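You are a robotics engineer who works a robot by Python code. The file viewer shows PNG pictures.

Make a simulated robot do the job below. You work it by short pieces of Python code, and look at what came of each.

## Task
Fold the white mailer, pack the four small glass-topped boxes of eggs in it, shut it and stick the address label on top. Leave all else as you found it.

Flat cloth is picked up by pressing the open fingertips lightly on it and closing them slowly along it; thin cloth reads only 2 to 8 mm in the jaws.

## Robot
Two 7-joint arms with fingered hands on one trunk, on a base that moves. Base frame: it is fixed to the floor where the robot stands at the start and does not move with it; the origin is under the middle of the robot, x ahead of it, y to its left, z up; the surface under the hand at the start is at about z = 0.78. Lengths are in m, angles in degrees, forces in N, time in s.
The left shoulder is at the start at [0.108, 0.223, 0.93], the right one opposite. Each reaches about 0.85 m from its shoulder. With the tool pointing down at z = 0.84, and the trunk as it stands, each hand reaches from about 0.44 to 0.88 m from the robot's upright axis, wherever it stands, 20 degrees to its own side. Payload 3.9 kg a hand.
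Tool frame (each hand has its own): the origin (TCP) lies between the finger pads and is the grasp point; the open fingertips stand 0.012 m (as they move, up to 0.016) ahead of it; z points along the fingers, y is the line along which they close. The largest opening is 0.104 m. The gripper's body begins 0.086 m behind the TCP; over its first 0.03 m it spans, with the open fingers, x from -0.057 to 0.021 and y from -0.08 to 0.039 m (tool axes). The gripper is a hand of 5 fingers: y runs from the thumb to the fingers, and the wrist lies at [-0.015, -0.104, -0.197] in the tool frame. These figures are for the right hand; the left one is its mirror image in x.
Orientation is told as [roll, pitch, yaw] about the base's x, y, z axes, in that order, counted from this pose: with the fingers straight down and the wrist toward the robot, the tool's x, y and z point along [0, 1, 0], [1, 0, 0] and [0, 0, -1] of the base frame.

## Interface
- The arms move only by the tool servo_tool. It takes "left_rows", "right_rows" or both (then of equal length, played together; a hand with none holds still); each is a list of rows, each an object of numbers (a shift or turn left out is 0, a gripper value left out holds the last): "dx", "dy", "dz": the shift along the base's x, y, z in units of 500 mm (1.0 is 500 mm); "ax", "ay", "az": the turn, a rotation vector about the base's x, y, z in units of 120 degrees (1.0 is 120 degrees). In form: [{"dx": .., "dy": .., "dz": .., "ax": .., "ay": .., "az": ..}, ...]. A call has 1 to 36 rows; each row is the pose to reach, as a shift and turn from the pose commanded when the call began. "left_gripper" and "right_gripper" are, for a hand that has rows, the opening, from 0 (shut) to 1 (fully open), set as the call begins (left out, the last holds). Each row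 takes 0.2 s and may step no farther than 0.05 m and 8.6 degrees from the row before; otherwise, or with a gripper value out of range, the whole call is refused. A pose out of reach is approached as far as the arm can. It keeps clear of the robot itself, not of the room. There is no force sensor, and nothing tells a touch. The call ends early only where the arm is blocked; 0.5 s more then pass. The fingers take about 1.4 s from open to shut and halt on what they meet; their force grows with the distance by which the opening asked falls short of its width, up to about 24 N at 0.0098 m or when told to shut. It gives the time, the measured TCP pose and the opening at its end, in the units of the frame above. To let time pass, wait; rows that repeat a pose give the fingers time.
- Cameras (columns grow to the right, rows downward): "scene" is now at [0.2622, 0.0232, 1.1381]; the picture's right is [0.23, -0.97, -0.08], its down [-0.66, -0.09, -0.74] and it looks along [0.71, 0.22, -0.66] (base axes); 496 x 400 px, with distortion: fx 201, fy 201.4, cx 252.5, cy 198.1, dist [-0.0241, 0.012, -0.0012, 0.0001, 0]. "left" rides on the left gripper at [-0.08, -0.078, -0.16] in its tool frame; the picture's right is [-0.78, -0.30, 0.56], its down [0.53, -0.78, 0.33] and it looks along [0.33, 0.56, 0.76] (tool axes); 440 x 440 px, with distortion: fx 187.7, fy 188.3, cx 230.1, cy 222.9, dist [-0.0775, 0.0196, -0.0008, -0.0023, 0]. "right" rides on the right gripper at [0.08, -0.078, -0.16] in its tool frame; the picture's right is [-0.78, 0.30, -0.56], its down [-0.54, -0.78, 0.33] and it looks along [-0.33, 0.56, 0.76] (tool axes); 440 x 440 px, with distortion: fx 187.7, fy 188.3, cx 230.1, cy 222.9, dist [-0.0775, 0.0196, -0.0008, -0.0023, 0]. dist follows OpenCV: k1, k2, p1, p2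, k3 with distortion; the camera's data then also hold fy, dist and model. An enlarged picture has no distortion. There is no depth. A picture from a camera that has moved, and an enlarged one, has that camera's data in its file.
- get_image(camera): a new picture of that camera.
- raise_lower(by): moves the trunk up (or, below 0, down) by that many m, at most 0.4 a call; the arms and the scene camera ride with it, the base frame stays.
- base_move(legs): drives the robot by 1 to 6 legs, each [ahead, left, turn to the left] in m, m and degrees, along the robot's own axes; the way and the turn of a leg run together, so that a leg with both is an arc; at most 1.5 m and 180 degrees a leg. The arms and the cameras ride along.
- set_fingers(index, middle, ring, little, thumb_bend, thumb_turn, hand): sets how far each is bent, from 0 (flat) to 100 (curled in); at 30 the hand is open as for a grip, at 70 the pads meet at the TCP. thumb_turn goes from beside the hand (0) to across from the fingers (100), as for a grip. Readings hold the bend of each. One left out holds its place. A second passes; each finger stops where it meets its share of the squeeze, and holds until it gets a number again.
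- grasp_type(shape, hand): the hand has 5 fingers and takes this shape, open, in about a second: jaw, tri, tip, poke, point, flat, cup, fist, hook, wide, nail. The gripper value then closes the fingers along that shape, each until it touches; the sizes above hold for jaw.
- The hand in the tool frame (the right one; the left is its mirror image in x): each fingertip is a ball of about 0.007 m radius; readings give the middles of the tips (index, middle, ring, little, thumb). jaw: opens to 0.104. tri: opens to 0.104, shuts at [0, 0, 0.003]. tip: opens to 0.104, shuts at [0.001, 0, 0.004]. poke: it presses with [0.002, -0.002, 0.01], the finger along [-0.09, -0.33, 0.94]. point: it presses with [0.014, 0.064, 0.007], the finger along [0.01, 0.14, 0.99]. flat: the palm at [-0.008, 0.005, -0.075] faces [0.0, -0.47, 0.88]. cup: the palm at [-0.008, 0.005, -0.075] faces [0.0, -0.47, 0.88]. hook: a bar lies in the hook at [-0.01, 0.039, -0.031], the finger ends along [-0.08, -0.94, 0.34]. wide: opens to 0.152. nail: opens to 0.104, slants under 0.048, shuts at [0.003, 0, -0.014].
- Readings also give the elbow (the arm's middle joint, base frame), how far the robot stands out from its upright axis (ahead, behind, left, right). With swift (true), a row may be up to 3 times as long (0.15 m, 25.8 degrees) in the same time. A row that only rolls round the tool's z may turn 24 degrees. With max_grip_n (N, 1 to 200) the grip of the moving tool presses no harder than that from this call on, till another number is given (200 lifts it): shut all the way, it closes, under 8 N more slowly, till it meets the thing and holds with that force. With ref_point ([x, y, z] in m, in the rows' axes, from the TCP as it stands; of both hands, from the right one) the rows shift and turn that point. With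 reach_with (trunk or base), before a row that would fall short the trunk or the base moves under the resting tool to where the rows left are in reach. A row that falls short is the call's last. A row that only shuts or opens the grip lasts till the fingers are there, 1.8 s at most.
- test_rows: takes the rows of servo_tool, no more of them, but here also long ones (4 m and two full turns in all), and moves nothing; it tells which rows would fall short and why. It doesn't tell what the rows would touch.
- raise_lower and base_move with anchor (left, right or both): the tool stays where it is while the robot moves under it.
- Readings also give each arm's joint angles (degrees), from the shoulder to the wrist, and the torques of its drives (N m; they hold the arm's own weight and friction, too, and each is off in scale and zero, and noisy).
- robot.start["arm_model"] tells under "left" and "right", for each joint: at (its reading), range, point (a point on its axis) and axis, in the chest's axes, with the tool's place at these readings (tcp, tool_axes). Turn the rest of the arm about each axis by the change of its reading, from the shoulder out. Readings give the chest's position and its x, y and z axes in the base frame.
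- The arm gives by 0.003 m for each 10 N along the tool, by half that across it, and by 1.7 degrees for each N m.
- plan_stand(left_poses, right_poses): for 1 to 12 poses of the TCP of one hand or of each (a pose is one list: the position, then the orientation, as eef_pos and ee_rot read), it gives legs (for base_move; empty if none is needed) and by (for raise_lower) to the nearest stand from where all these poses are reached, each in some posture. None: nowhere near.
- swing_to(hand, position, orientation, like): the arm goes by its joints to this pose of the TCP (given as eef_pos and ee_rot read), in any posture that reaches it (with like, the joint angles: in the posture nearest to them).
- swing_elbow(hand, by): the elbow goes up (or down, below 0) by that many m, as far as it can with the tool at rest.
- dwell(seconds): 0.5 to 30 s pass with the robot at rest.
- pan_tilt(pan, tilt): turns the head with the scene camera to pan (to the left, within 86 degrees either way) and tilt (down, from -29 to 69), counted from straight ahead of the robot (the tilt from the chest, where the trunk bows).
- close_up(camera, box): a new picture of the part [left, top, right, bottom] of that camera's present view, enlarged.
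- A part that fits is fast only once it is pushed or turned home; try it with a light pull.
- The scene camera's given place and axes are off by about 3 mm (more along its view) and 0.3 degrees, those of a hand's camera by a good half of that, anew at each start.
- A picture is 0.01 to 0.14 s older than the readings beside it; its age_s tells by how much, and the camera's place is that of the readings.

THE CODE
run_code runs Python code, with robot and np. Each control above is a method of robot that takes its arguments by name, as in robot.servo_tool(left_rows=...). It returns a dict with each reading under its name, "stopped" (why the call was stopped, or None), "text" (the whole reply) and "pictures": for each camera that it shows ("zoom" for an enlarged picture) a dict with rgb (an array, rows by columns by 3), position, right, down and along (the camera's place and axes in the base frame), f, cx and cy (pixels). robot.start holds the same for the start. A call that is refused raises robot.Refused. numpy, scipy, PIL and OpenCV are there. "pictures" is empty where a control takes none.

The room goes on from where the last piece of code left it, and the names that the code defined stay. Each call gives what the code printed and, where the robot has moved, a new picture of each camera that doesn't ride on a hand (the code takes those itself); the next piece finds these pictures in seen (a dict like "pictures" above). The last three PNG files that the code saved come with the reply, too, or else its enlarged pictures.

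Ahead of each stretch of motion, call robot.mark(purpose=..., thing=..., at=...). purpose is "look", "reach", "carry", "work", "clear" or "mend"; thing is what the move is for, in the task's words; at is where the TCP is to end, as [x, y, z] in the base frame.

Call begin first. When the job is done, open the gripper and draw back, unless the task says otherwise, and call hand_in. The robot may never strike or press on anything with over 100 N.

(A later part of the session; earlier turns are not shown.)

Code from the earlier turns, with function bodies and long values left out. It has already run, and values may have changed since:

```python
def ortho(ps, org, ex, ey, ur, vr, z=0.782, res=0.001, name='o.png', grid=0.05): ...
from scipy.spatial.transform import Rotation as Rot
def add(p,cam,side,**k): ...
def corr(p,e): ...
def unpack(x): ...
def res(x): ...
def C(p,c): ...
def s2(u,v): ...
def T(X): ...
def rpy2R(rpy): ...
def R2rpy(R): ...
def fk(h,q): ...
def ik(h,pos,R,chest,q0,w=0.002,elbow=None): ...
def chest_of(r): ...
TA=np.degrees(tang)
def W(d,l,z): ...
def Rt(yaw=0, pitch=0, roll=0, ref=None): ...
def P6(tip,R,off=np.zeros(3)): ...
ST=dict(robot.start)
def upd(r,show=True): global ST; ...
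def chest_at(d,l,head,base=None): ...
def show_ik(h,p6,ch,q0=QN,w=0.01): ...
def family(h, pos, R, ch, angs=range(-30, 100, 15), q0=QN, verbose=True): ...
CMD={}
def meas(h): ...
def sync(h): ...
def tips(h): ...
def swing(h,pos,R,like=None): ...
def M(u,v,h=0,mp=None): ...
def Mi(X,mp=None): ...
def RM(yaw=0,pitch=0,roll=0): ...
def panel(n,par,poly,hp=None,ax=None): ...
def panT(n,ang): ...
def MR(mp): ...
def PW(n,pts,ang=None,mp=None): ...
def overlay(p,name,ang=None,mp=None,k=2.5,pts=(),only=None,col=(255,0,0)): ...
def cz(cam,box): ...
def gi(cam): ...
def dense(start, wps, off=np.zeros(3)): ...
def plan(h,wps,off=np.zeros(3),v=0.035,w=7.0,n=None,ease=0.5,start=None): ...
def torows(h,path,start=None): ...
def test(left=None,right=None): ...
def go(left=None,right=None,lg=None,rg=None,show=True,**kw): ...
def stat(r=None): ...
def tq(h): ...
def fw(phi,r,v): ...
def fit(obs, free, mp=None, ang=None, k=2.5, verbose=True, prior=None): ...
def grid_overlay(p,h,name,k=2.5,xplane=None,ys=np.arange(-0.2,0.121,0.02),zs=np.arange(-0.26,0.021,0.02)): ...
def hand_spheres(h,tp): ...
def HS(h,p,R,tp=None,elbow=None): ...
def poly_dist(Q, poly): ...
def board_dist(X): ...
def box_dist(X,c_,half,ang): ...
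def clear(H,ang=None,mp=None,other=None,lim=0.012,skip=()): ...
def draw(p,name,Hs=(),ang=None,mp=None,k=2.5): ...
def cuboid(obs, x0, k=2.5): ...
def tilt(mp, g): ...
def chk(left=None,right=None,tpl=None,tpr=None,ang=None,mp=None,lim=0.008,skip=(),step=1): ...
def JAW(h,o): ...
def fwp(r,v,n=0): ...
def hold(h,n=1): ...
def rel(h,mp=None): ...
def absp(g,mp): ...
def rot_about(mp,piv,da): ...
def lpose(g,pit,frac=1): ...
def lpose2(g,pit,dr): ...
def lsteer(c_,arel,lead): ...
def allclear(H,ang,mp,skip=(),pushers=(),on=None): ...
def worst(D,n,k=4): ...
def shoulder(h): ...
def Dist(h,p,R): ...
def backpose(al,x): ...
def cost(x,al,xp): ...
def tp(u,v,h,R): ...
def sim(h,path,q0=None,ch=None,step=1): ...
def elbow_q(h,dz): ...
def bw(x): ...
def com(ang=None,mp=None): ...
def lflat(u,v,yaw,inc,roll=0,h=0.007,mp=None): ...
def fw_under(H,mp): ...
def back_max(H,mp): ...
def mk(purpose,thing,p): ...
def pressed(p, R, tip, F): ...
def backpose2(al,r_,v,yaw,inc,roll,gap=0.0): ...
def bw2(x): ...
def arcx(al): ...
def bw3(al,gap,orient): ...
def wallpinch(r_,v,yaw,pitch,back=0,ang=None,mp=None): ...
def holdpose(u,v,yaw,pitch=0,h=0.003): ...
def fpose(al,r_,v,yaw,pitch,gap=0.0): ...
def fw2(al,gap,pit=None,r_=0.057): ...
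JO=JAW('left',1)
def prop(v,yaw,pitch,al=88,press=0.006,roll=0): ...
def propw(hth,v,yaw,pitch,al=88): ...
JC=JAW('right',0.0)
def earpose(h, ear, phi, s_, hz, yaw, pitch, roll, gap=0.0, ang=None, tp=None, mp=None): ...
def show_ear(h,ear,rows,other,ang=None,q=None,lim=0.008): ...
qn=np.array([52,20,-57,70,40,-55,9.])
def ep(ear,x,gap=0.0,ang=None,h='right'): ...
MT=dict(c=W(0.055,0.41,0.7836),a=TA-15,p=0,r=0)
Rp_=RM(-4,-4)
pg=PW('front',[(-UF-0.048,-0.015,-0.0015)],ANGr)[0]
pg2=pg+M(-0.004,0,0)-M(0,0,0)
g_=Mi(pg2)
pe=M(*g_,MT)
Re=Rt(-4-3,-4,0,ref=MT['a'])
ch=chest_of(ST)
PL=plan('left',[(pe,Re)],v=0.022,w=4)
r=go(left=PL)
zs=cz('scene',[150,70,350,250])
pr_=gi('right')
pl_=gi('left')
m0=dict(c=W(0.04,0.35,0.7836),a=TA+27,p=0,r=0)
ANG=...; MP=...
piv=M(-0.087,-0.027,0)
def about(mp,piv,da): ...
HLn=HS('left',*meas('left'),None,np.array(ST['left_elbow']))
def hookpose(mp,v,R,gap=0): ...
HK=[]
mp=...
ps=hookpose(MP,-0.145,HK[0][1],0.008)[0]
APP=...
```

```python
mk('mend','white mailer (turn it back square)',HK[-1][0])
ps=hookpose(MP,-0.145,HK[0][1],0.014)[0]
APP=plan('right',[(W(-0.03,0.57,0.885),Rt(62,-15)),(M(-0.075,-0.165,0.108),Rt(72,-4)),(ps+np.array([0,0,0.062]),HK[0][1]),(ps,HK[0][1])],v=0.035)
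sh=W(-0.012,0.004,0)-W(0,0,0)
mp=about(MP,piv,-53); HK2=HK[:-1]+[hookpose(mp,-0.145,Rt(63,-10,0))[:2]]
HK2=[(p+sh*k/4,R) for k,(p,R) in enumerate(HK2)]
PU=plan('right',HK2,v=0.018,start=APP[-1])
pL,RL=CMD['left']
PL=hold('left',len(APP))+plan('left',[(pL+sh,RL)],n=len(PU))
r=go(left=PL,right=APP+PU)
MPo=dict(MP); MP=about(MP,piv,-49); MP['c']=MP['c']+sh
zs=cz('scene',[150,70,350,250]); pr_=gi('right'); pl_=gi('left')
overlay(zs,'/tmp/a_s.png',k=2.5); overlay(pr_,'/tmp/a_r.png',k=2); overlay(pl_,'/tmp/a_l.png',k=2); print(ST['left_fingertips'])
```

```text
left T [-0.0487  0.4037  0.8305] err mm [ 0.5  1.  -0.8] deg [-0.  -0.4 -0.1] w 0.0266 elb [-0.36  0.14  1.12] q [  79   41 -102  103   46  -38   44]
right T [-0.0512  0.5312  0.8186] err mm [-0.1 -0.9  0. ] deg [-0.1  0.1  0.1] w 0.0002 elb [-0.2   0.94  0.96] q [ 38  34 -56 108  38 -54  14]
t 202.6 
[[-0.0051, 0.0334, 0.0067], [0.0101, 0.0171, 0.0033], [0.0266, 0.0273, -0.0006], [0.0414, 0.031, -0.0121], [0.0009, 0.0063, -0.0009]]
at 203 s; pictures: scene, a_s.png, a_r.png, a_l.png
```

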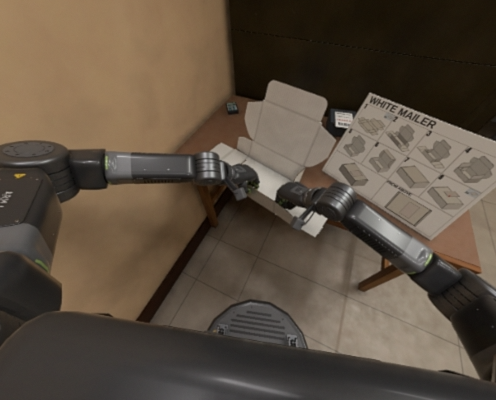

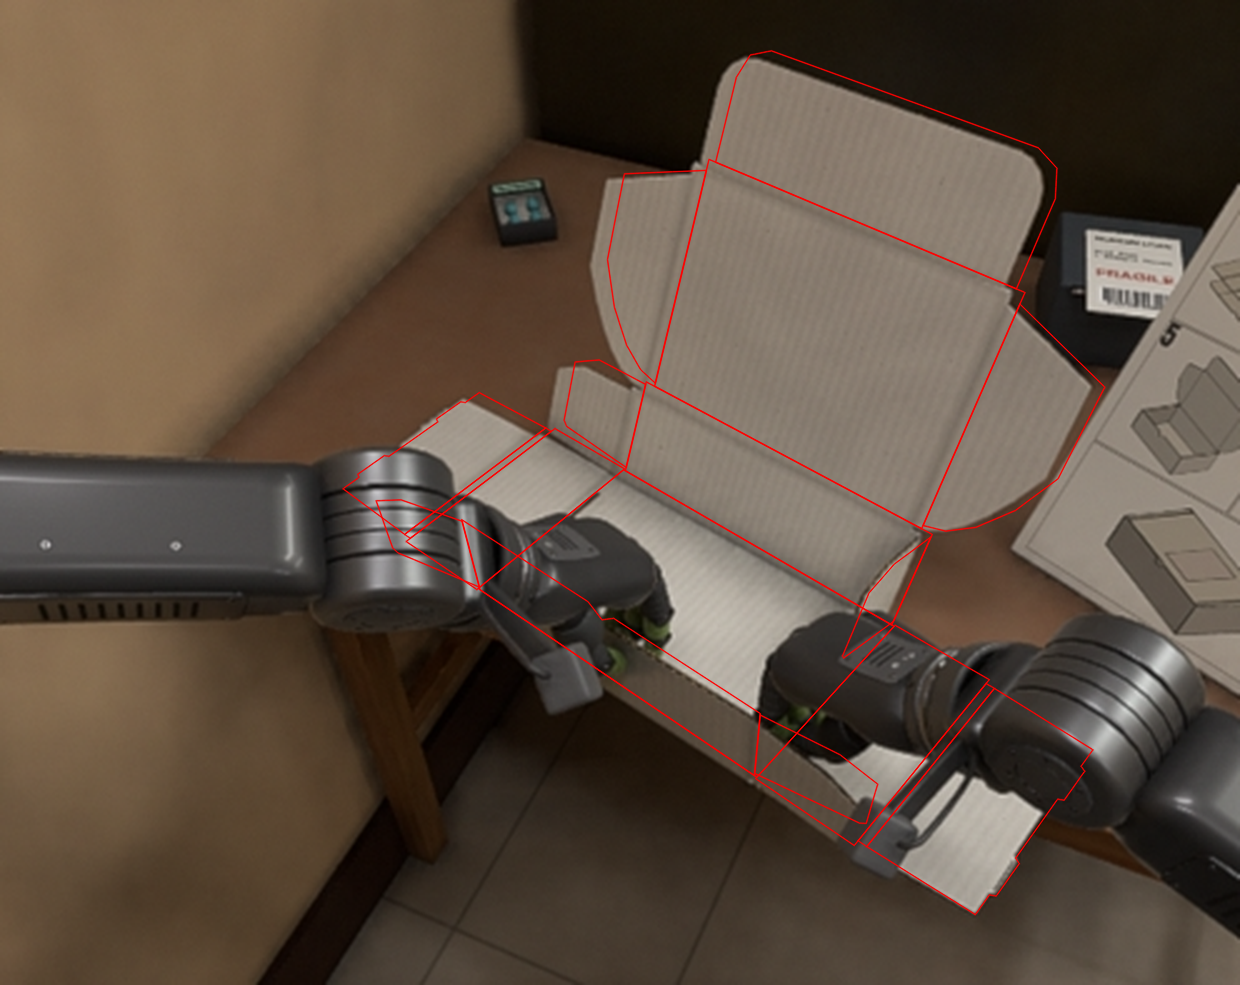

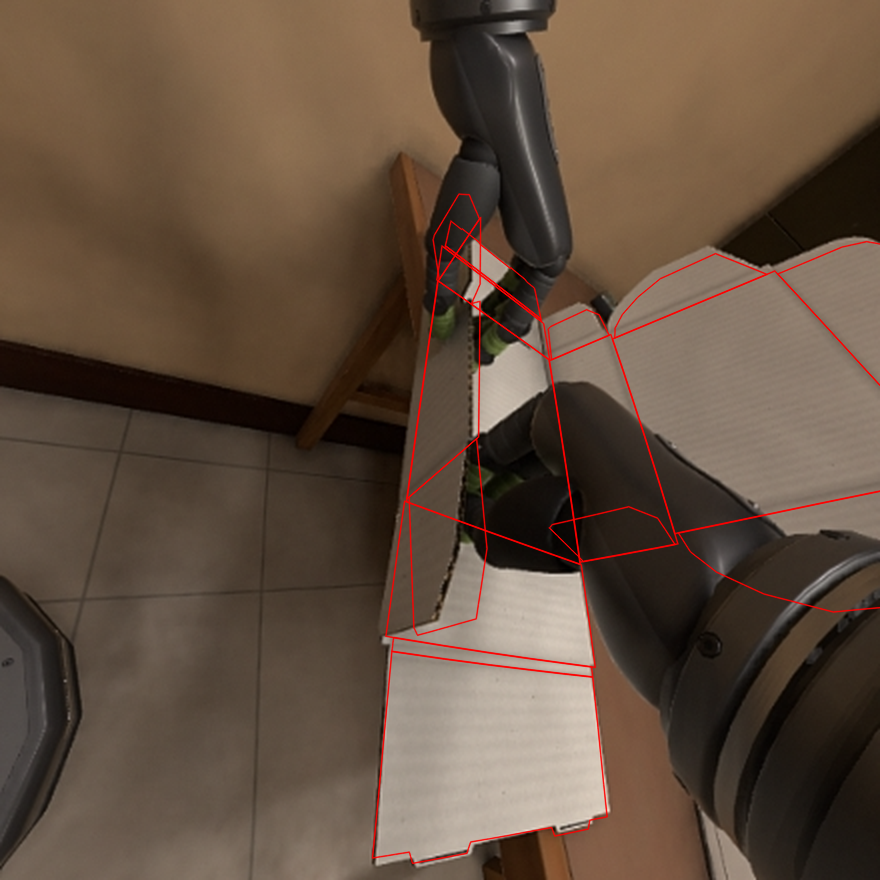

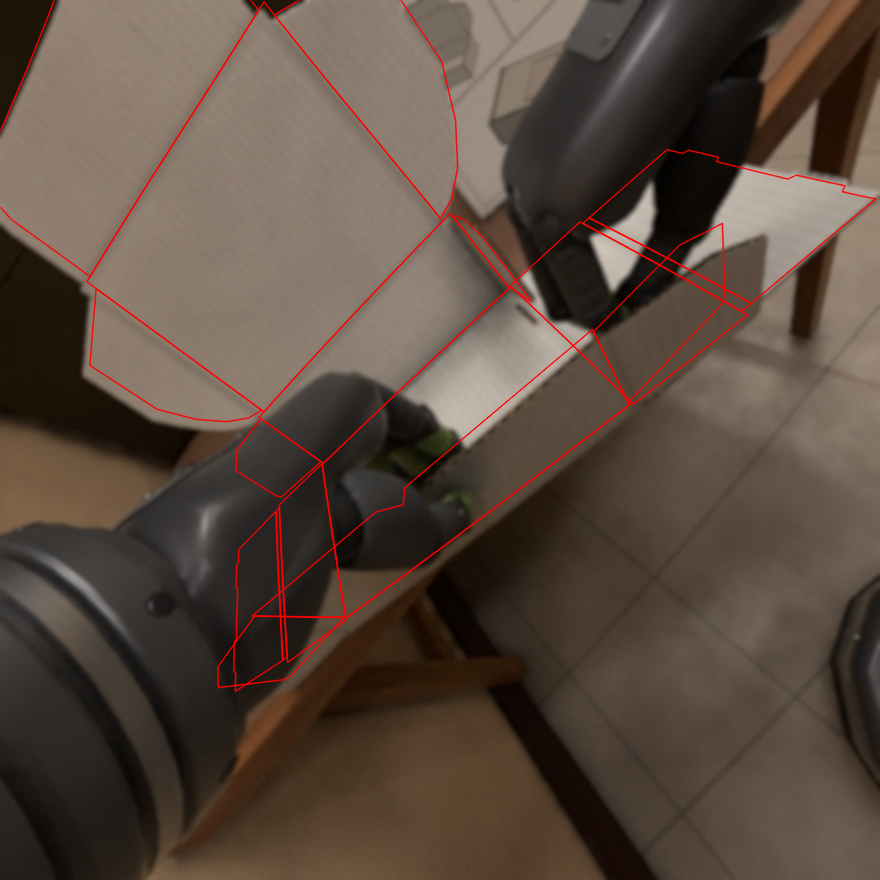

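```python
MP,ANG=fit([(zs,'inR',(-0.0755,-0.2805),(974,913)),(zs,'inL',(0.0755,0.2805),(466,398)),(zs,'lid',(0.3158,-0.1155),(1012,289)),(zs,'lid',(0.3158,0.1155),(693,164)),(zs,'duR',(0.286,-0.1806),(1090,386)),(zs,'duL',(0.286,0.1806),(608,180)),(zs,'beL',(0.1383,0.2),(559,368)),
 (pr_,'inR',(-0.0755,-0.2805),(374,862),2),(pr_,'inR',(0.0755,-0.2805),(608,812),2),(pr_,'feR',(-0.1383,-0.2),(441,618),2),(pr_,'front',(-0.1561,-0.1236),(472,443),2),(pl_,'feR',(-0.1383,-0.2),(765,237),2),(pl_,'floor',(0.0815,-0.1255),(510,290),2),(pl_,'beR',(0.088,-0.2),(533,301),2)],
 ['x','y','a','front','back','beR','feR'])
ANG['front']=83
pH,RH=M(0.0,0.042,-0.010),RM(-20,0)
q,e,er,pts=ik('left',pH,RH,ch,np.array(ST['left_joint angles'])); HL=HS('left',pH+np.array([0.003,0,0.02]),RH,JO,pts[3]); print(q.round(0),T(pts[3]).round(2),clear(HL,lim=0.02,skip=('floor',)))
FE=[(0,0.064,0.026,48,-34,-4),(25,0.066,0.026,54,-34,-4),(52,0.066,0.026,63,-34,-2),(80,0.064,0.025,72,-33,0),(105,0.061,0.024,80,-31,3),(130,0.06,0.023,88,-28,8),(160,0.06,0.022,94,-26,12)]
show_ear('right','feR',FE,HL,q=qn,lim=0.006)
pf,Rf=ep('feR',FE[0],0.012); print(Mi(pf))
pR,RR=CMD['right']; print(Mi(pR))
GO=plan('right',[(M(-0.055,-0.16,0.036),RR),(M(-0.06,-0.236,0.034),RM(68,-24,-2)),(M(-0.09,-0.245,0.03),RM(56,-31,-3)),(M(-0.128,-0.225,0.027),Rf),(pf,Rf)],v=0.03)
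pL,RL=CMD['left']
PL=hold('left',3)+plan('left',[(pL+np.array([0,0,0.05]),RL),(M(-0.035,0.02,0.105),RM(-14,-1)),(M(0.0,0.042,0.085),RH),(M(0.002,0.042,0.015),RH)],v=0.035)
PL+=plan('left',[(pH,RH)],n=3,start=PL[-1])
chk(left=PL,right=GO,tpl=JO,tpr=JC,lim=0.008,skip=('floor','outR','stR','inR')); sim('right',GO,step=3); sim('left',PL,step=4)
```

```text
{'x': 447.0, 'y': 208.6, 'a': -30.7, 'front': 87.1, 'back': 70.8, 'beR': 89.5, 'feR': -3.7} res [ 1.6  0.6 -0.4  0.6  0.2  1.3 -0.6 -0.5  1.7 -0.1 -0.7 -0.7  0.8 -0.3 -0.1  0.3 -0.5 -0.8 -2.2  0.4  1.2 -2.7 -1.5 -1.8 -0.1 -0.  -0.3 -0.3] centreT [0.0512 0.4064 0.7836] rel -14.0
[ 67.  21. -81.  54.  87. -42. -26.] [-0.3   0.23  1.05] {'back:indexT': 19, 'back:middle': 16, 'back:middleT': 14, 'back:ring': 12, 'back:ringT': 9, 'back:little': 19, 'back:littleT': 11, 'table:index': 13, 'table:indexT': 2, 'table:middle': 14, 'table:middleT': 2, 'table:ring': 17, 'table:ringT': 6, 'table:thumb': 14, 'table:thumbT': 2}
0 ('ring', np.float64(0.074), np.float64(0.057)) [-0.129 -0.188  0.026] [ -7.  18. -41. 122. -37. -45.  43.] 0.34 {}
25 ('middle', np.float64(0.069), np.float64(0.064)) [-0.089 -0.199  0.026] [ -0.  29. -40. 121. -24. -39.  43.] 0.35 {}
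52 ('middle', np.float64(0.077), np.float64(0.059)) [-0.053 -0.19   0.026] [ 12.  39. -45. 114.  -7. -28.  43.] 0.38 {}
80 ('middle', np.float64(0.081), np.float64(0.054)) [-0.027 -0.162  0.025] [ 32.  44. -61. 104.   9. -16.  41.] 0.42 {}
105 ('index', np.float64(0.063), np.float64(0.052)) [-0.02  -0.132  0.024] [ 55.  43. -86.  94.  20.  -4.  45.] 0.46 {'beR:ring': -4, 'beR:ringT': -2, 'beR:little': 3, 'beR:littleT': 4}
130 ('index', np.float64(0.063), np.float64(0.028)) [-0.023 -0.103  0.023] [  74.   35. -110.   82.   20.   12.   61.] 0.5 {'beR:palm': 1, 'beR:little': -7}
160 ('indexT', np.float64(0.064), np.float64(0.019)) [-0.043 -0.075  0.022] [  80.   26. -119.   73.   19.   22.   70.] 0.53 {'beR:palm': 2}
[-0.1407 -0.1876  0.026 ]
[-0.0696 -0.1449  0.035 ]
10 {'L': {'table:indexT': 7, 'table:middleT': 7, 'table:thumbT': 7}}
11 {'L': {'table:indexT': 1, 'table:middleT': 1, 'table:ringT': 5, 'table:thumbT': 1}}
12 {'L': {'table:index': -1, 'table:indexT': -7, 'table:middle': 0, 'table:middleT': -7, 'table:ring': 3, 'table:ringT': -7, 'table:thumb': 0, 'table:thumbT': -8}}
13 {'L': {'back:littleT': 7, 'table:index': -7, 'table:indexT': -7, 'table:middle': -6, 'table:middleT': -7, 'table:ring': -3, 'table:ringT': -7, 'table:littleT': 5, 'table:thumb': -6, 'table:thumbT': -8}}
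end q {'left': array([ 71.,  22., -92.,  54.,  96., -37., -26.]), 'right': array([-16.,   9., -33., 123., -34., -38.,  29.])}
0 [ 38.  35. -55. 107.  41. -52.  12.] [-0.2   0.95  0.96] 
3 [ 14.  47. -42. 121.  20. -36.  23.] [-0.29  1.04  0.95] 
6 [-12.  26. -29. 127. -16. -37.  30.] [-0.43  0.98  0.89] 
9 [-16.   9. -33. 123. -34. -38.  29.] [-0.48  0.9   0.87] 
min elbow l 0.898
0 [  79.   40. -103.  102.   47.  -38.   44.] [-0.36  0.15  1.12] 
4 [  85.   42. -102.  105.   55.  -41.   41.] [-0.36  0.14  1.15] 
8 [ 79.  26. -93.  64.  94. -42. -18.] [-0.3   0.2   1.11] 
12 [ 72.  22. -92.  55.  96. -37. -26.] [-0.29  0.22  1.07] 
13 [ 71.  22. -92.  54.  96. -37. -26.] [-0.29  0.23  1.07] 
min elbow l 0.14
at 203 s; pictures: none, as the robot has not moved
```

```python
pH,RH=M(-0.003,0.042,-0.010),RM(-12,0)
PL=hold('left',2)+plan('left',[(pL+np.array([0,0,0.05]),RL),(M(-0.035,0.02,0.105),RM(-10,-1)),(M(0.0,0.042,0.085),RH),(M(0.0,0.042,0.015),RH)],v=0.035)
PL+=plan('left',[(pH,RH)],n=3,start=PL[-1])
mk('reach','white mailer (hold its floor, right front ear)',pH)
r=go(left=PL,right=GO,lg=1.0)
print(tq('left'),Mi(tips('left')).round(3))
zs=cz('scene',[170,110,330,270]); pr_=gi('right'); pl_=gi('left')
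overlay(zs,'/tmp/a_s.png',k=2.5); overlay(pr_,'/tmp/a_r.png',k=2); overlay(pl_,'/tmp/a_l.png',k=2)
```

```text
left T [0.0622 0.3663 0.7911] err mm [ 3.2 -2.5 17.5] deg [-1.2 -1.9 -0.2] w 0.0962 elb [-0.3   0.21  1.1 ] q [  77   24 -100   62   88  -30   -5]
right T [-0.1309  0.5556  0.8082] err mm [-0.6 -0.9 -1.4] deg [-0.2 -0.1 -0. ] w 0.0002 elb [-0.46  0.91  0.87] q [-14  12 -36 123 -36 -40  34]
t 206.5 
[ 3.57 -0.11 -3.59 -1.05 -0.58 -1.57 -0.12] [[ 0.054  0.023  0.006]
 [ 0.06   0.04   0.005]
 [ 0.066  0.055  0.01 ]
 [ 0.065  0.071  0.028]
 [-0.059  0.054  0.004]]
at 207 s; pictures: scene, a_s.png, a_r.png, a_l.png
```

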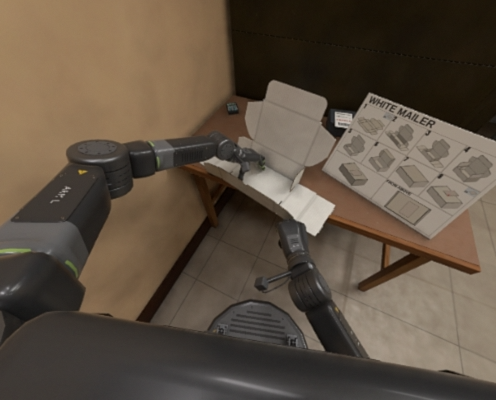

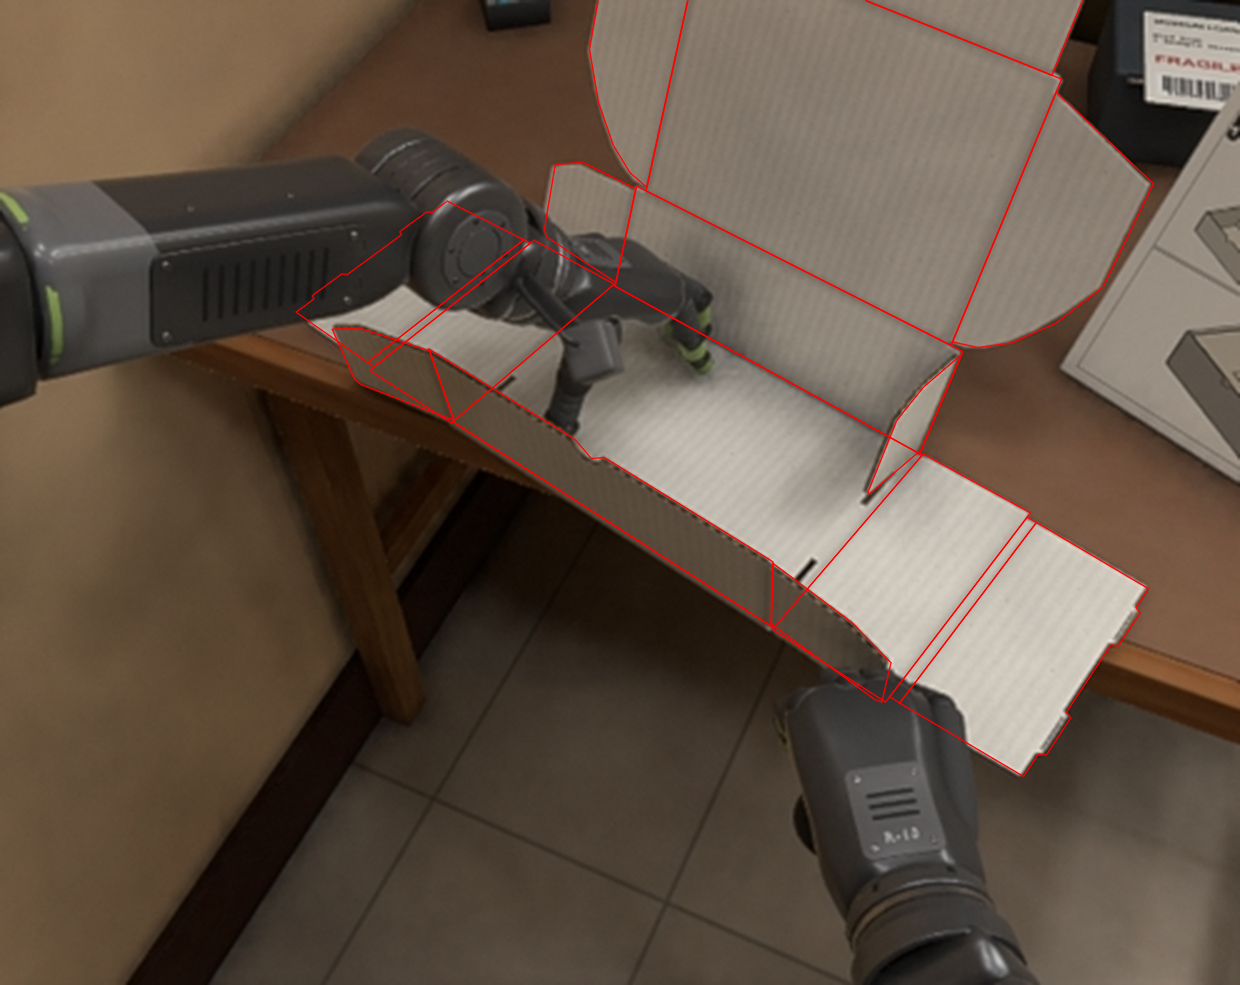

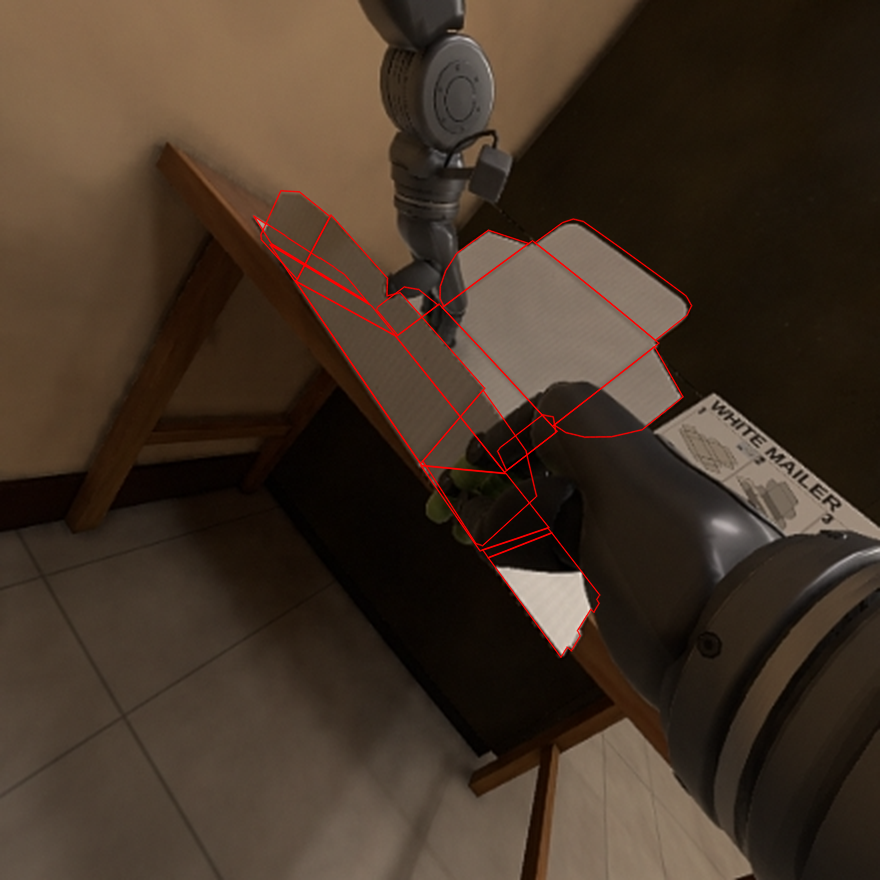

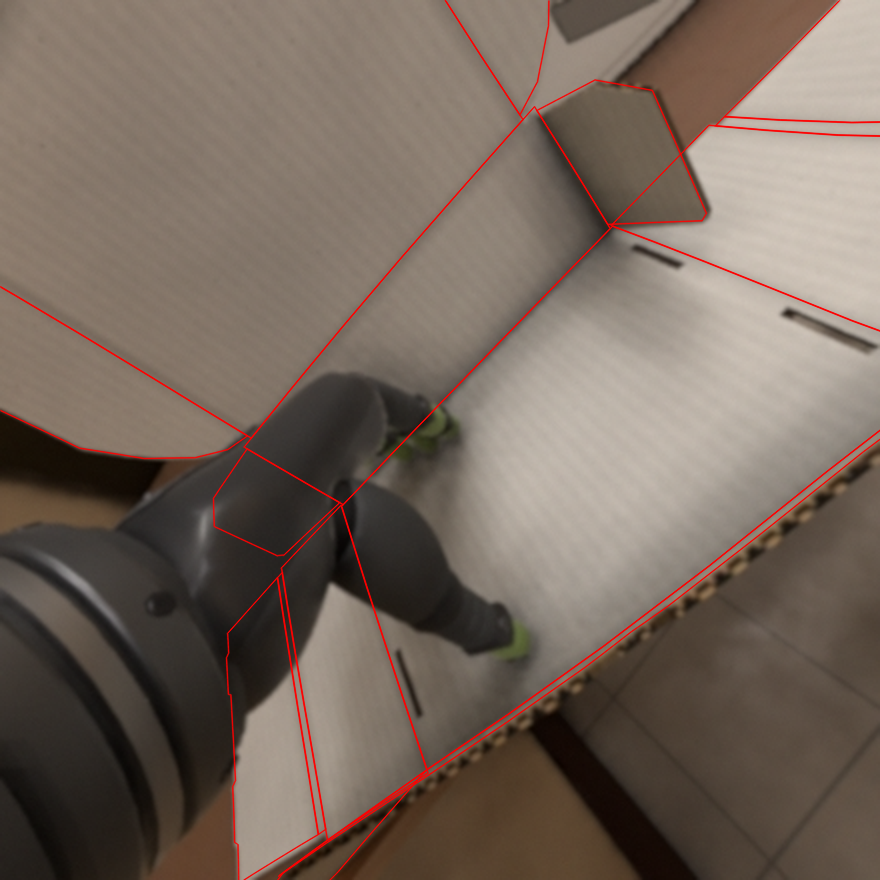

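```python
FS=[ep('feR',x,g_) for x,g_ in zip(FE,(0,-0.002,-0.003,-0.003,-0.004,-0.005,-0.011))]
mk('work','white mailer (right front ear)',FS[-1][0])
r=go(right=plan('right',FS[:3],v=0.016,w=5))
zs=cz('scene',[170,110,330,270]); pl_=gi('left')
an={**ANG,'feR':52}
overlay(zs,'/tmp/a_s.png',an,k=2.5); overlay(pl_,'/tmp/a_l.png',an,k=2)
```

```text
left T [0.0617 0.3664 0.791 ] err mm [ 2.7 -2.4 17.4] deg [-0.9 -1.9 -0.3] w 0.0962 elb [-0.3   0.21  1.1 ] q [  77   24 -100   62   88  -30   -5]
right T [-0.0439  0.5753  0.8095] err mm [ 0.4  1.1 -0.1] deg [0.1 0.  0.2] w 0.0002 elb [-0.31  0.99  0.91] q [  9  35 -39 114   1 -28  31]
t 208.6
at 209 s; pictures: scene, a_s.png, a_l.png
```

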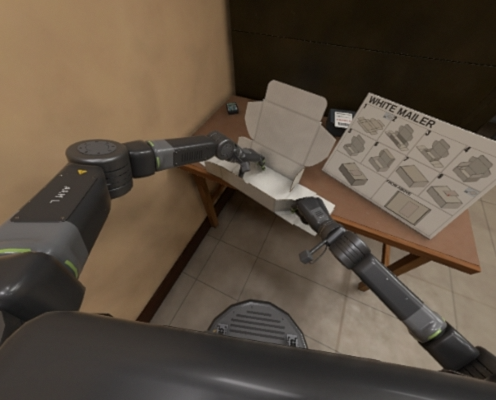

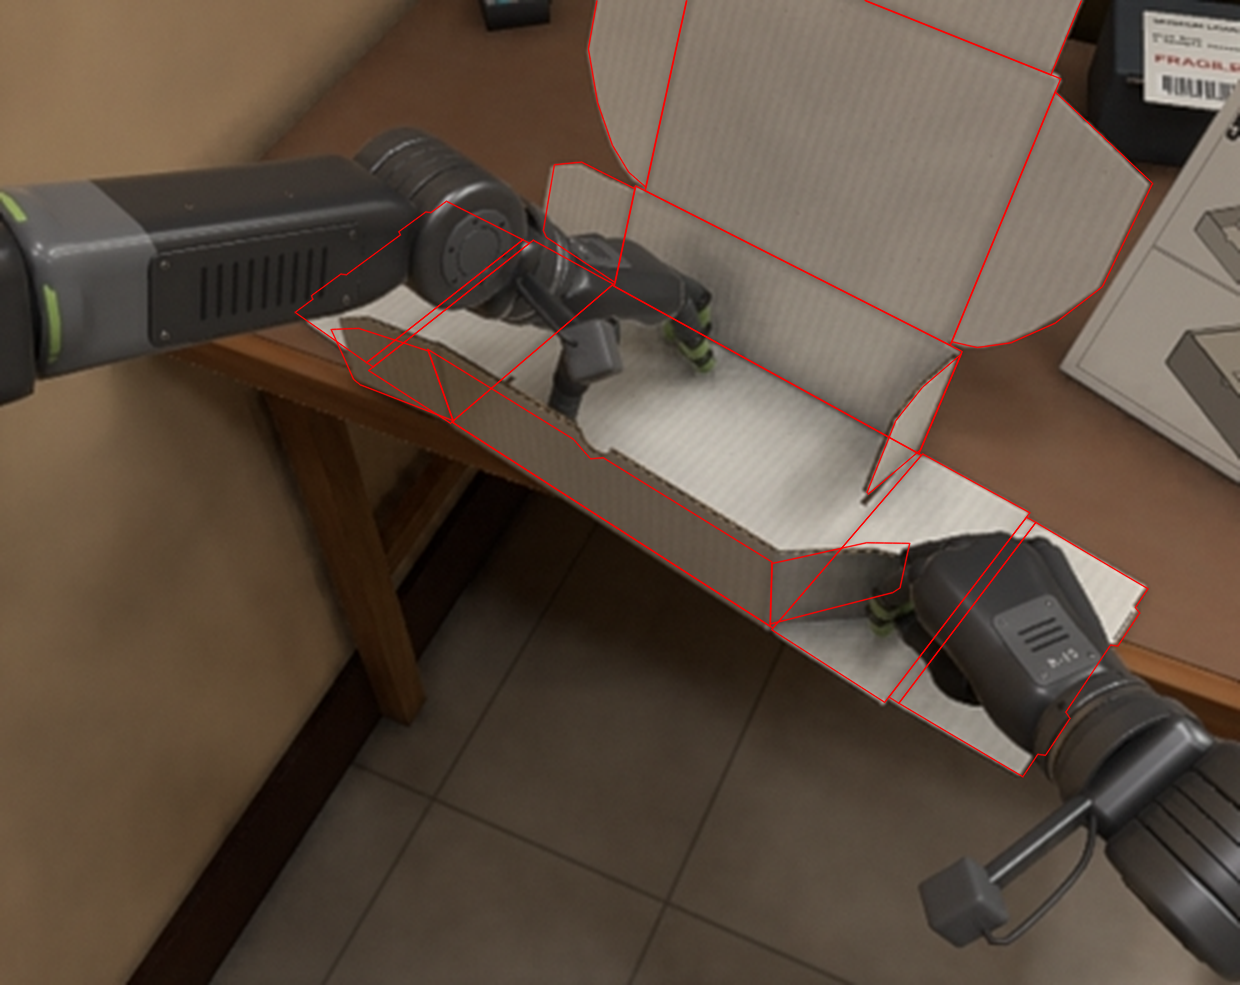

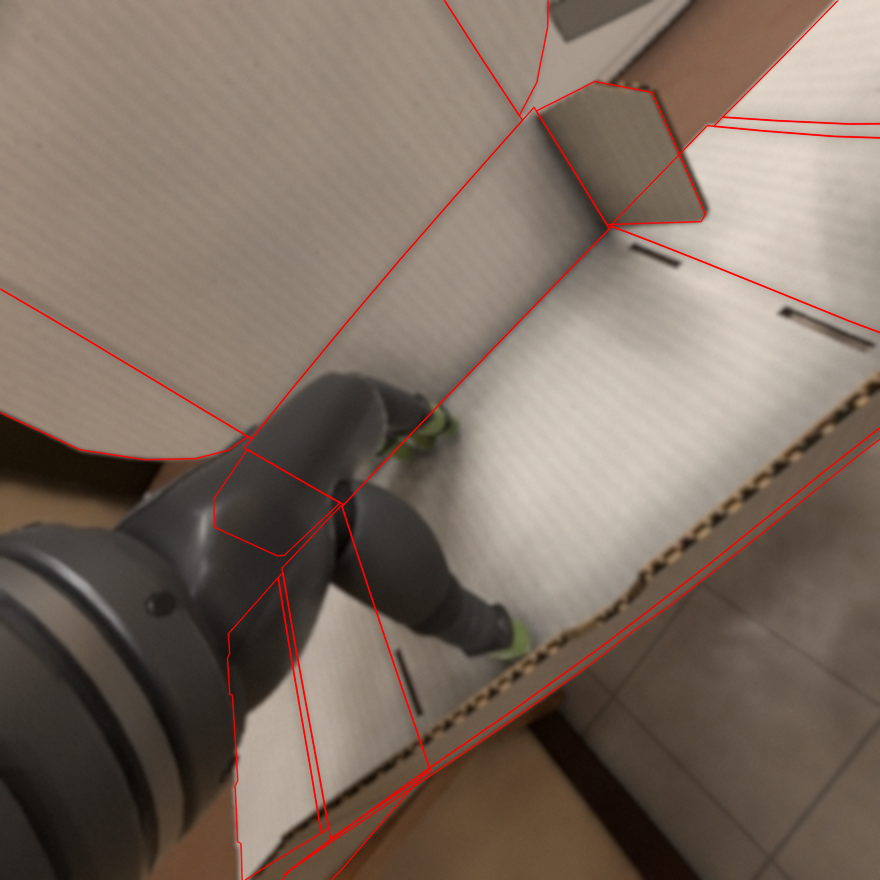

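```python
up=np.array([0,0,1.])
W_=[(FS[3][0]+up*0.007,FS[3][1]),(FS[4][0]+up*0.008,FS[4][1])]
r=go(right=plan('right',W_,v=0.016,w=5))
zs=cz('scene',[170,110,330,270]); pl_=gi('left')
an={**ANG,'feR':105}
overlay(zs,'/tmp/a_s.png',an,k=2.5); overlay(pl_,'/tmp/a_l.png',an,k=2)
```

```text
left T [0.0626 0.3667 0.7912] err mm [ 3.5 -3.  17.6] deg [-0.9 -1.9 -0.3] w 0.0962 elb [-0.29  0.21  1.1 ] q [  77   24 -101   63   88  -30   -5]
right T [0.0009 0.5266 0.8161] err mm [ 0.3 -1.   0.5] deg [-0.  -0.2  0.1] w 0.0002 elb [-0.16  0.98  1.02] q [ 53  43 -82  95  42  -6  21]
t 213.3
at 213 s; pictures: scene, a_s.png, a_l.png
```

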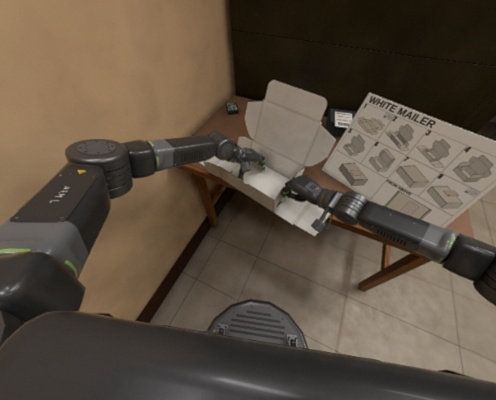

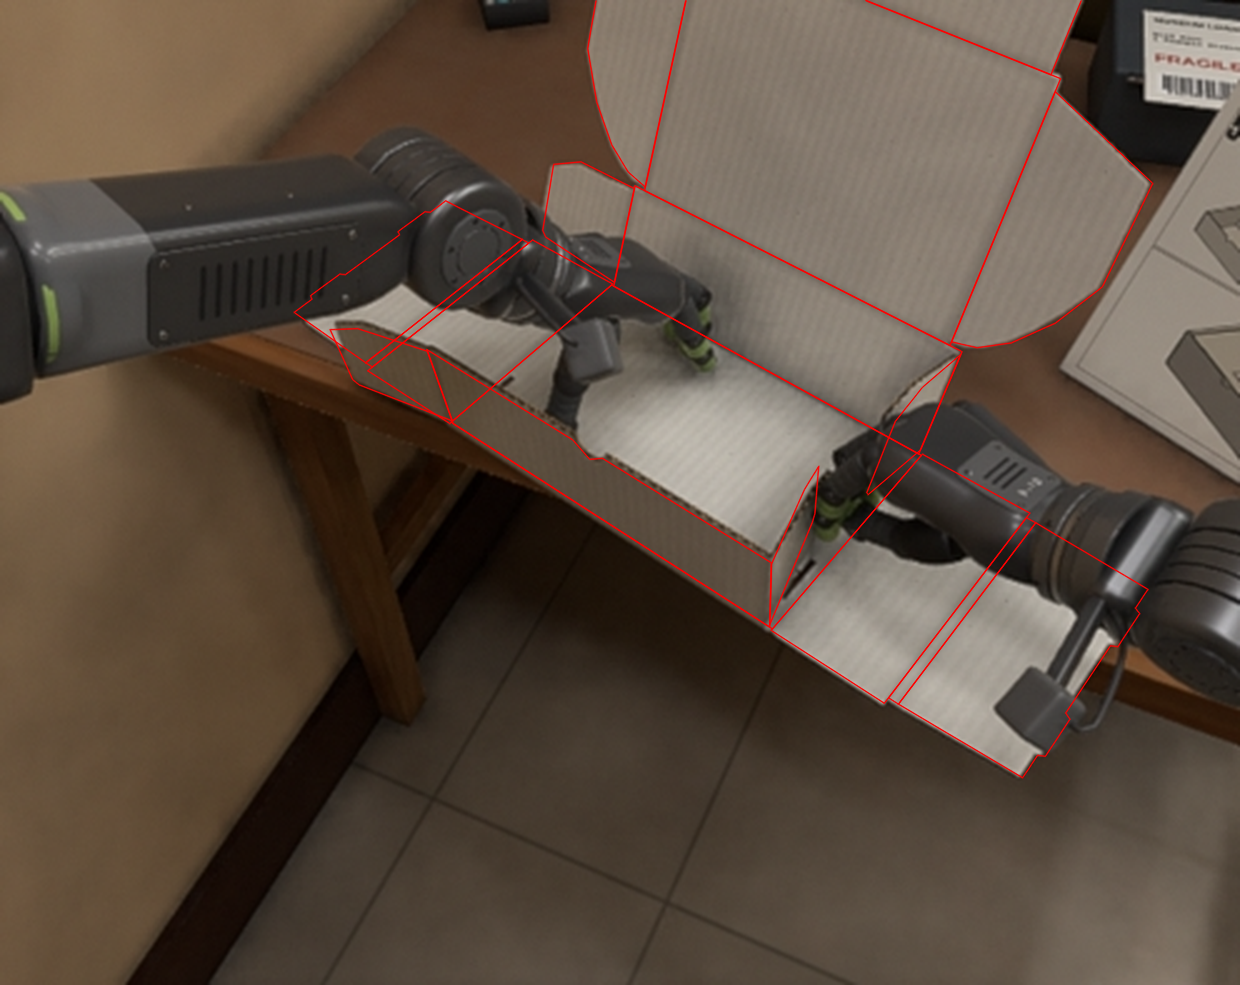

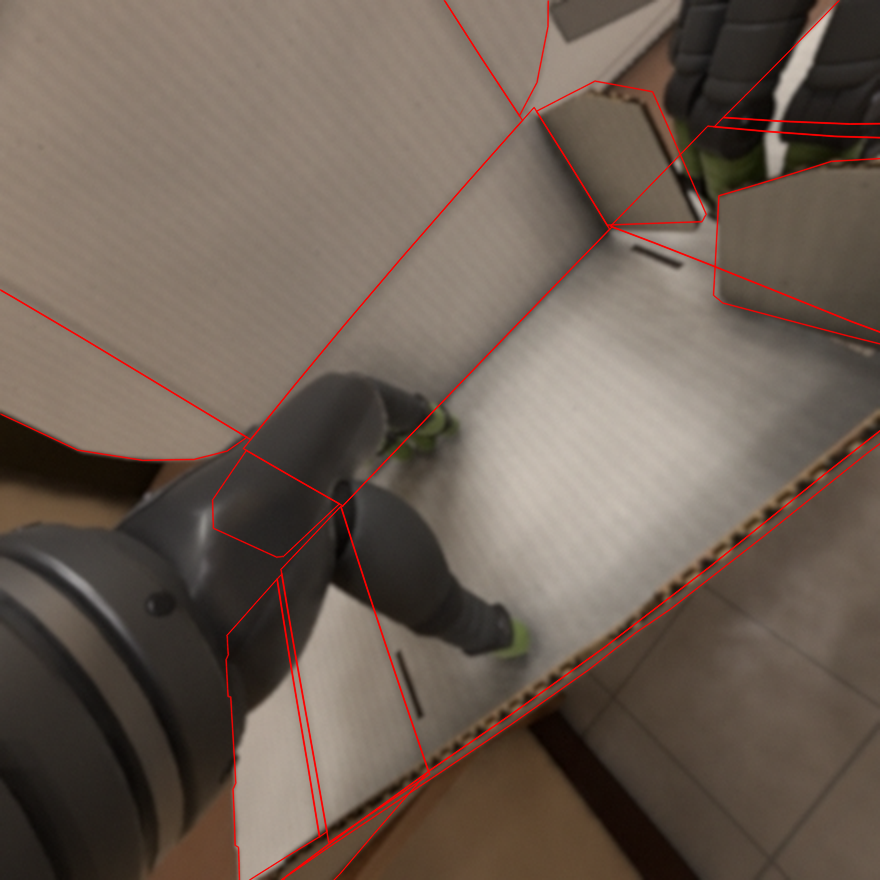

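```python
W_=[(FS[5][0]+up*0.003,FS[5][1]),(FS[6][0],FS[6][1])]
PR=plan('right',W_,v=0.016,w=5)
r=go(right=PR+[PR[-1]])
zs=cz('scene',[170,110,330,270]); pl_=gi('left')
an={**ANG,'feR':160}
overlay(zs,'/tmp/a_s.png',an,k=2.5); overlay(pl_,'/tmp/a_l.png',an,k=2)
```

```text
left T [0.0631 0.3664 0.7924] err mm [ 4.1 -2.8 18.8] deg [-1.1 -1.8 -0.1] w 0.0966 elb [-0.3   0.21  1.1 ] q [  77   24 -101   62   88  -30   -5]
right T [-0.0167  0.4604  0.8068] err mm [1.7 1.6 1.2] deg [-0.2  0.1  0.1] w 0.0002 elb [-0.09  0.85  1.14] q [  86   21 -131   74   45   24   52]
t 217.1
at 217 s; pictures: scene, a_s.png, a_l.png
```

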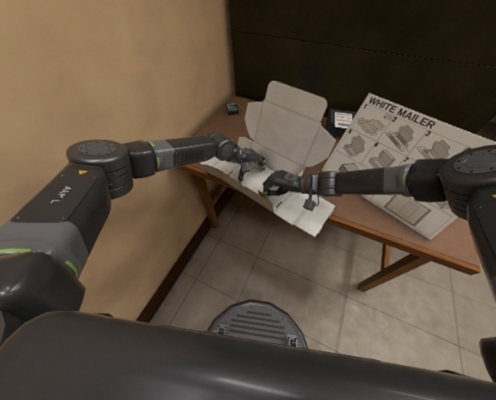

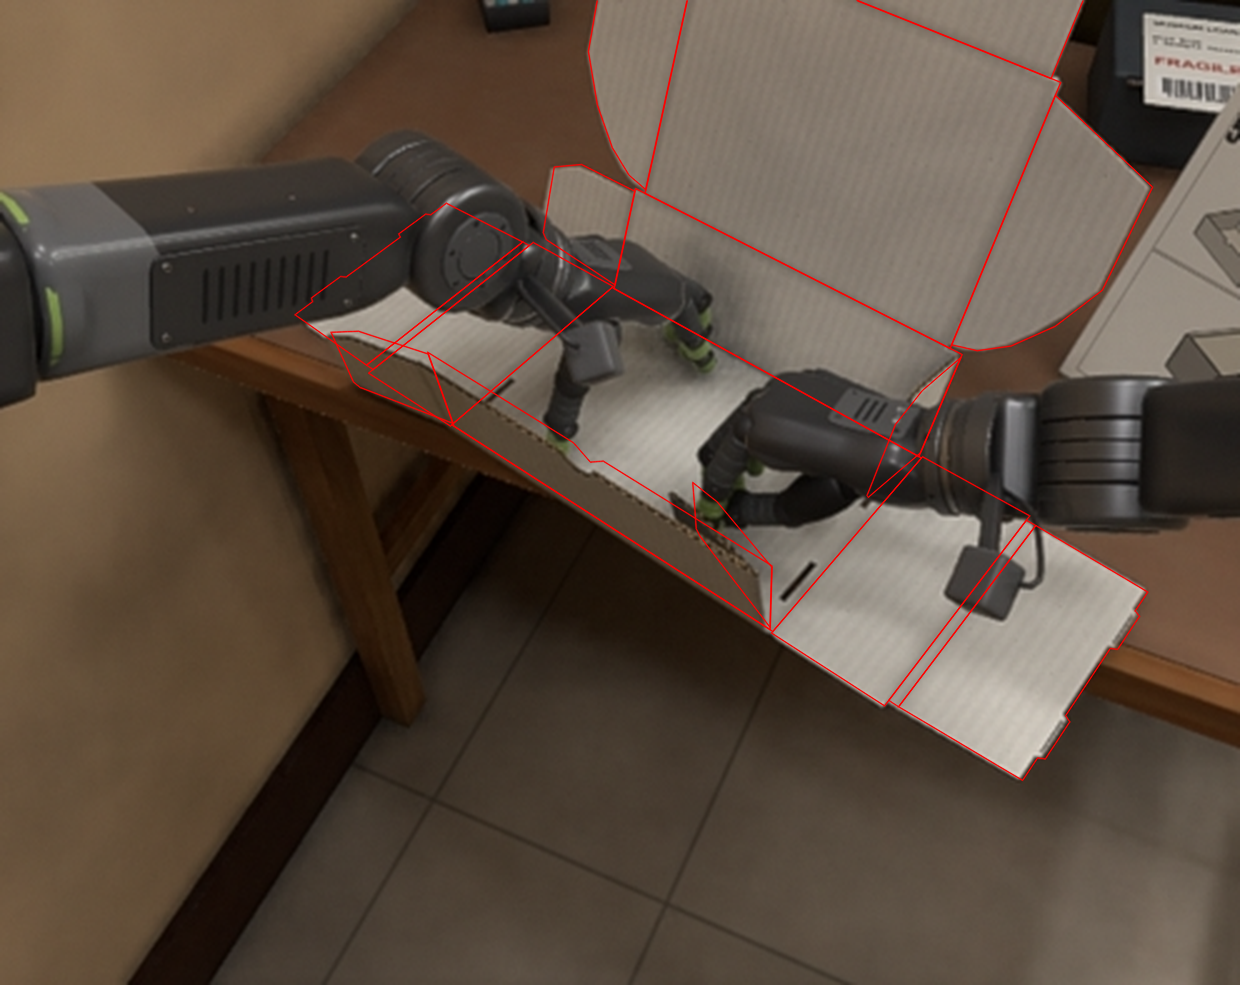

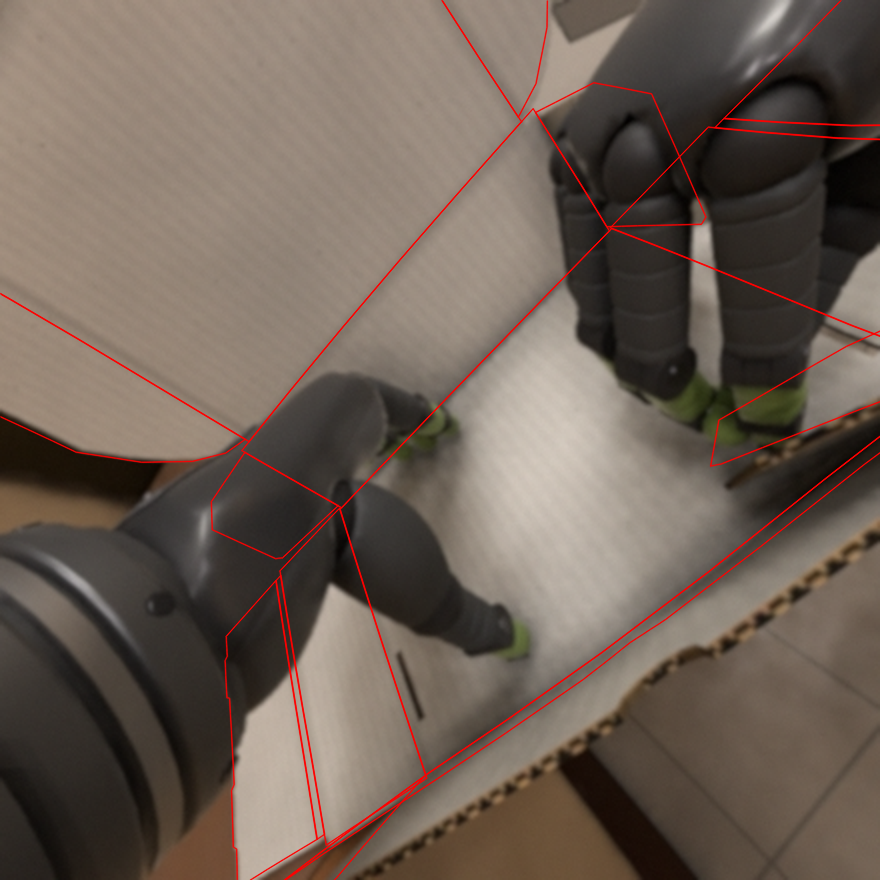

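```python
ANG.update(front=75,feR=92,beR=90,back=71)
def sidepose(sd,c1,sm,s_,u,o,yaw,pitch,gap=0.0,mp=None,ang=None):
    # middle fingertip on the outer face of the inner wall, s_ from its crease
    h='right' if sd=='R' else 'left'; sv=-1 if sd=='R' else 1; mp=mp or MP
    an={**(ang or ANG),'out'+sd:c1,'st'+sd:sm*0.52,'in'+sd:sm*0.48}
    tip=PW('in'+sd,[(u,sv*(0.2068+s_),-0.003-0.007-gap)],an,mp)[0]; R=Rt(yaw,pitch,0,ref=mp['a']); tp=JAW(h,o)
    return tip-R@tp[1],R,an,tp
SR=[(0,0,0.050,-0.042,1,78,-70),(12,6,0.050,-0.04,1,78,-66),(25,15,0.049,-0.036,1,80,-60),(45,27,0.047,-0.03,1,82,-52),(65,31,0.046,-0.025,1,84,-44),(86,36,0.046,-0.02,0.8,86,-38),(88,60,0.046,-0.02,0.6,88,-32),(88,85,0.046,-0.02,0.6,90,-26),(88,105,0.046,-0.02,0.52,90,-20),(89,135,0.046,-0.02,0.41,90,-10),(90,160,0.046,-0.02,0.26,90,-3),(90,180,0.046,-0.02,0.115,90,0)]
HL=HS('left',*meas('left'),None,np.array(ST['left_elbow']))
for x in SR:
    p,R,an,tp=sidepose('R',*x); print(x[:2],Mi(p).round(3),'thumb',Mi(p+R@tp[4]).round(3),round(Dist('right',p,R),2),clear(HS('right',p,R,tp),an,MP,HL,lim=0.006))
p,R,an,tp=sidepose('R',*SR[0]); 
for q0 in (np.array([20,30,-40,70,40,60,30.]),np.array([20,30,-40,70,-140,-60,-150.])): family('right',p,R,ch,angs=range(10,90,20),q0=q0)
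```

```text
(0, 0) [-0.058 -0.278 -0.064] thumb [-0.061 -0.295 -0.121] 0.56 {'inR:index': -4, 'inR:indexT': 0, 'inR:middle': -7, 'inR:middleT': 0, 'inR:ring': -7, 'inR:ringT': -2, 'inR:littleT': -3}
(12, 6) [-0.057 -0.28  -0.029] thumb [-0.061 -0.302 -0.085] 0.51 {'inR:index': -1, 'inR:indexT': -1, 'inR:middle': -6, 'inR:middleT': 0, 'inR:ring': -2, 'inR:ringT': 0, 'inR:littleT': 1}
(25, 15) [-0.053 -0.273  0.01 ] thumb [-0.057 -0.3   -0.044] 0.47 {'inR:index': 1, 'inR:indexT': -2, 'inR:middle': 0, 'inR:middleT': 0, 'inR:ring': 3, 'inR:ringT': 1}
(45, 27) [-0.046 -0.243  0.056] thumb [-0.051 -0.278  0.007] 0.42 {'inR:index': 5, 'inR:indexT': -2, 'inR:middle': 5, 'inR:middleT': 0, 'inR:ringT': 4}
(65, 31) [-0.041 -0.207  0.083] thumb [-0.045 -0.248  0.039] 0.4 {'inR:indexT': -2, 'inR:middleT': 0, 'inR:ringT': 4}
(86, 36) [-0.034 -0.153  0.098] thumb [-0.036 -0.19   0.066] 0.42 {'inR:indexT': -1, 'inR:middleT': 0, 'inR:ringT': 4}
(88, 60) [-0.032 -0.125  0.096] thumb [-0.033 -0.157  0.073] 0.43 {'inR:indexT': 0, 'inR:middleT': 0, 'inR:ringT': 4}
(88, 85) [-0.031 -0.116  0.082] thumb [-0.031 -0.149  0.062] 0.45 {'inR:indexT': 0, 'inR:middleT': 0, 'inR:ringT': 4}
(88, 105) [-0.031 -0.109  0.07 ] thumb [-0.031 -0.141  0.055] 0.46 {'outR:thumbT': 3, 'inR:indexT': 0, 'inR:middleT': 0, 'inR:ringT': 4}
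(89, 135) [-0.031 -0.109  0.051] thumb [-0.031 -0.138  0.043] 0.47 {'feR:thumbT': 5, 'outR:thumbT': 1, 'inR:indexT': 0, 'inR:middleT': 0, 'inR:ringT': 3}
(90, 160) [-0.031 -0.115  0.039] thumb [-0.031 -0.136  0.035] 0.48 {'feR:thumbT': 4, 'outR:thumbT': 0, 'inR:indexT': 0, 'inR:middleT': 0, 'inR:ringT': 2, 'inR:littleT': 5}
(90, 180) [-0.031 -0.122  0.033] thumb [-0.031 -0.136  0.03 ] 0.48 {'feR:indexT': 6, 'feR:middleT': 5, 'feR:thumbT': 4, 'outR:thumbT': 0, 'inR:index': 5, 'inR:indexT': 0, 'inR:middleT': 0, 'inR:ringT': 1, 'inR:little': 4, 'inR:littleT': 0}
  10 [ -1.  24. -21.  63. -16.  64.  35.] err 0.000 0.0 elbow [-0.37  0.96  0.88] D 0.56
  30 [ -3.  15.  -4.  63. -35.  69.  45.] err 0.000 0.0 elbow [-0.4   0.92  0.86] D 0.56
  50 [ -1.  23. -19.  63. -18.  65.  37.] err 0.000 0.0 elbow [-0.38  0.95  0.88] D 0.56
  70 [  3.  31. -36.  63.   1.  63.  26.] err 0.000 0.0 elbow [-0.35  0.98  0.89] D 0.56
  10 [   9.   36.  -51.   63. -164.  -64. -162.] err 0.000 0.0 elbow [-0.32  0.99  0.91] D 0.56
  30 [   9.   36.  -51.   63. -164.  -64. -162.] err 0.000 0.0 elbow [-0.32  0.99  0.91] D 0.56
  50 [   9.   36.  -51.   63. -164.  -64. -162.] err 0.000 0.0 elbow [-0.32  0.99  0.91] D 0.56
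  70 [   9.   36.  -51.   63. -164.  -64. -162.] err 0.000 0.0 elbow [-0.32  0.99  0.91] D 0.56
at 217 s; pictures: none, as the robot has not moved
```

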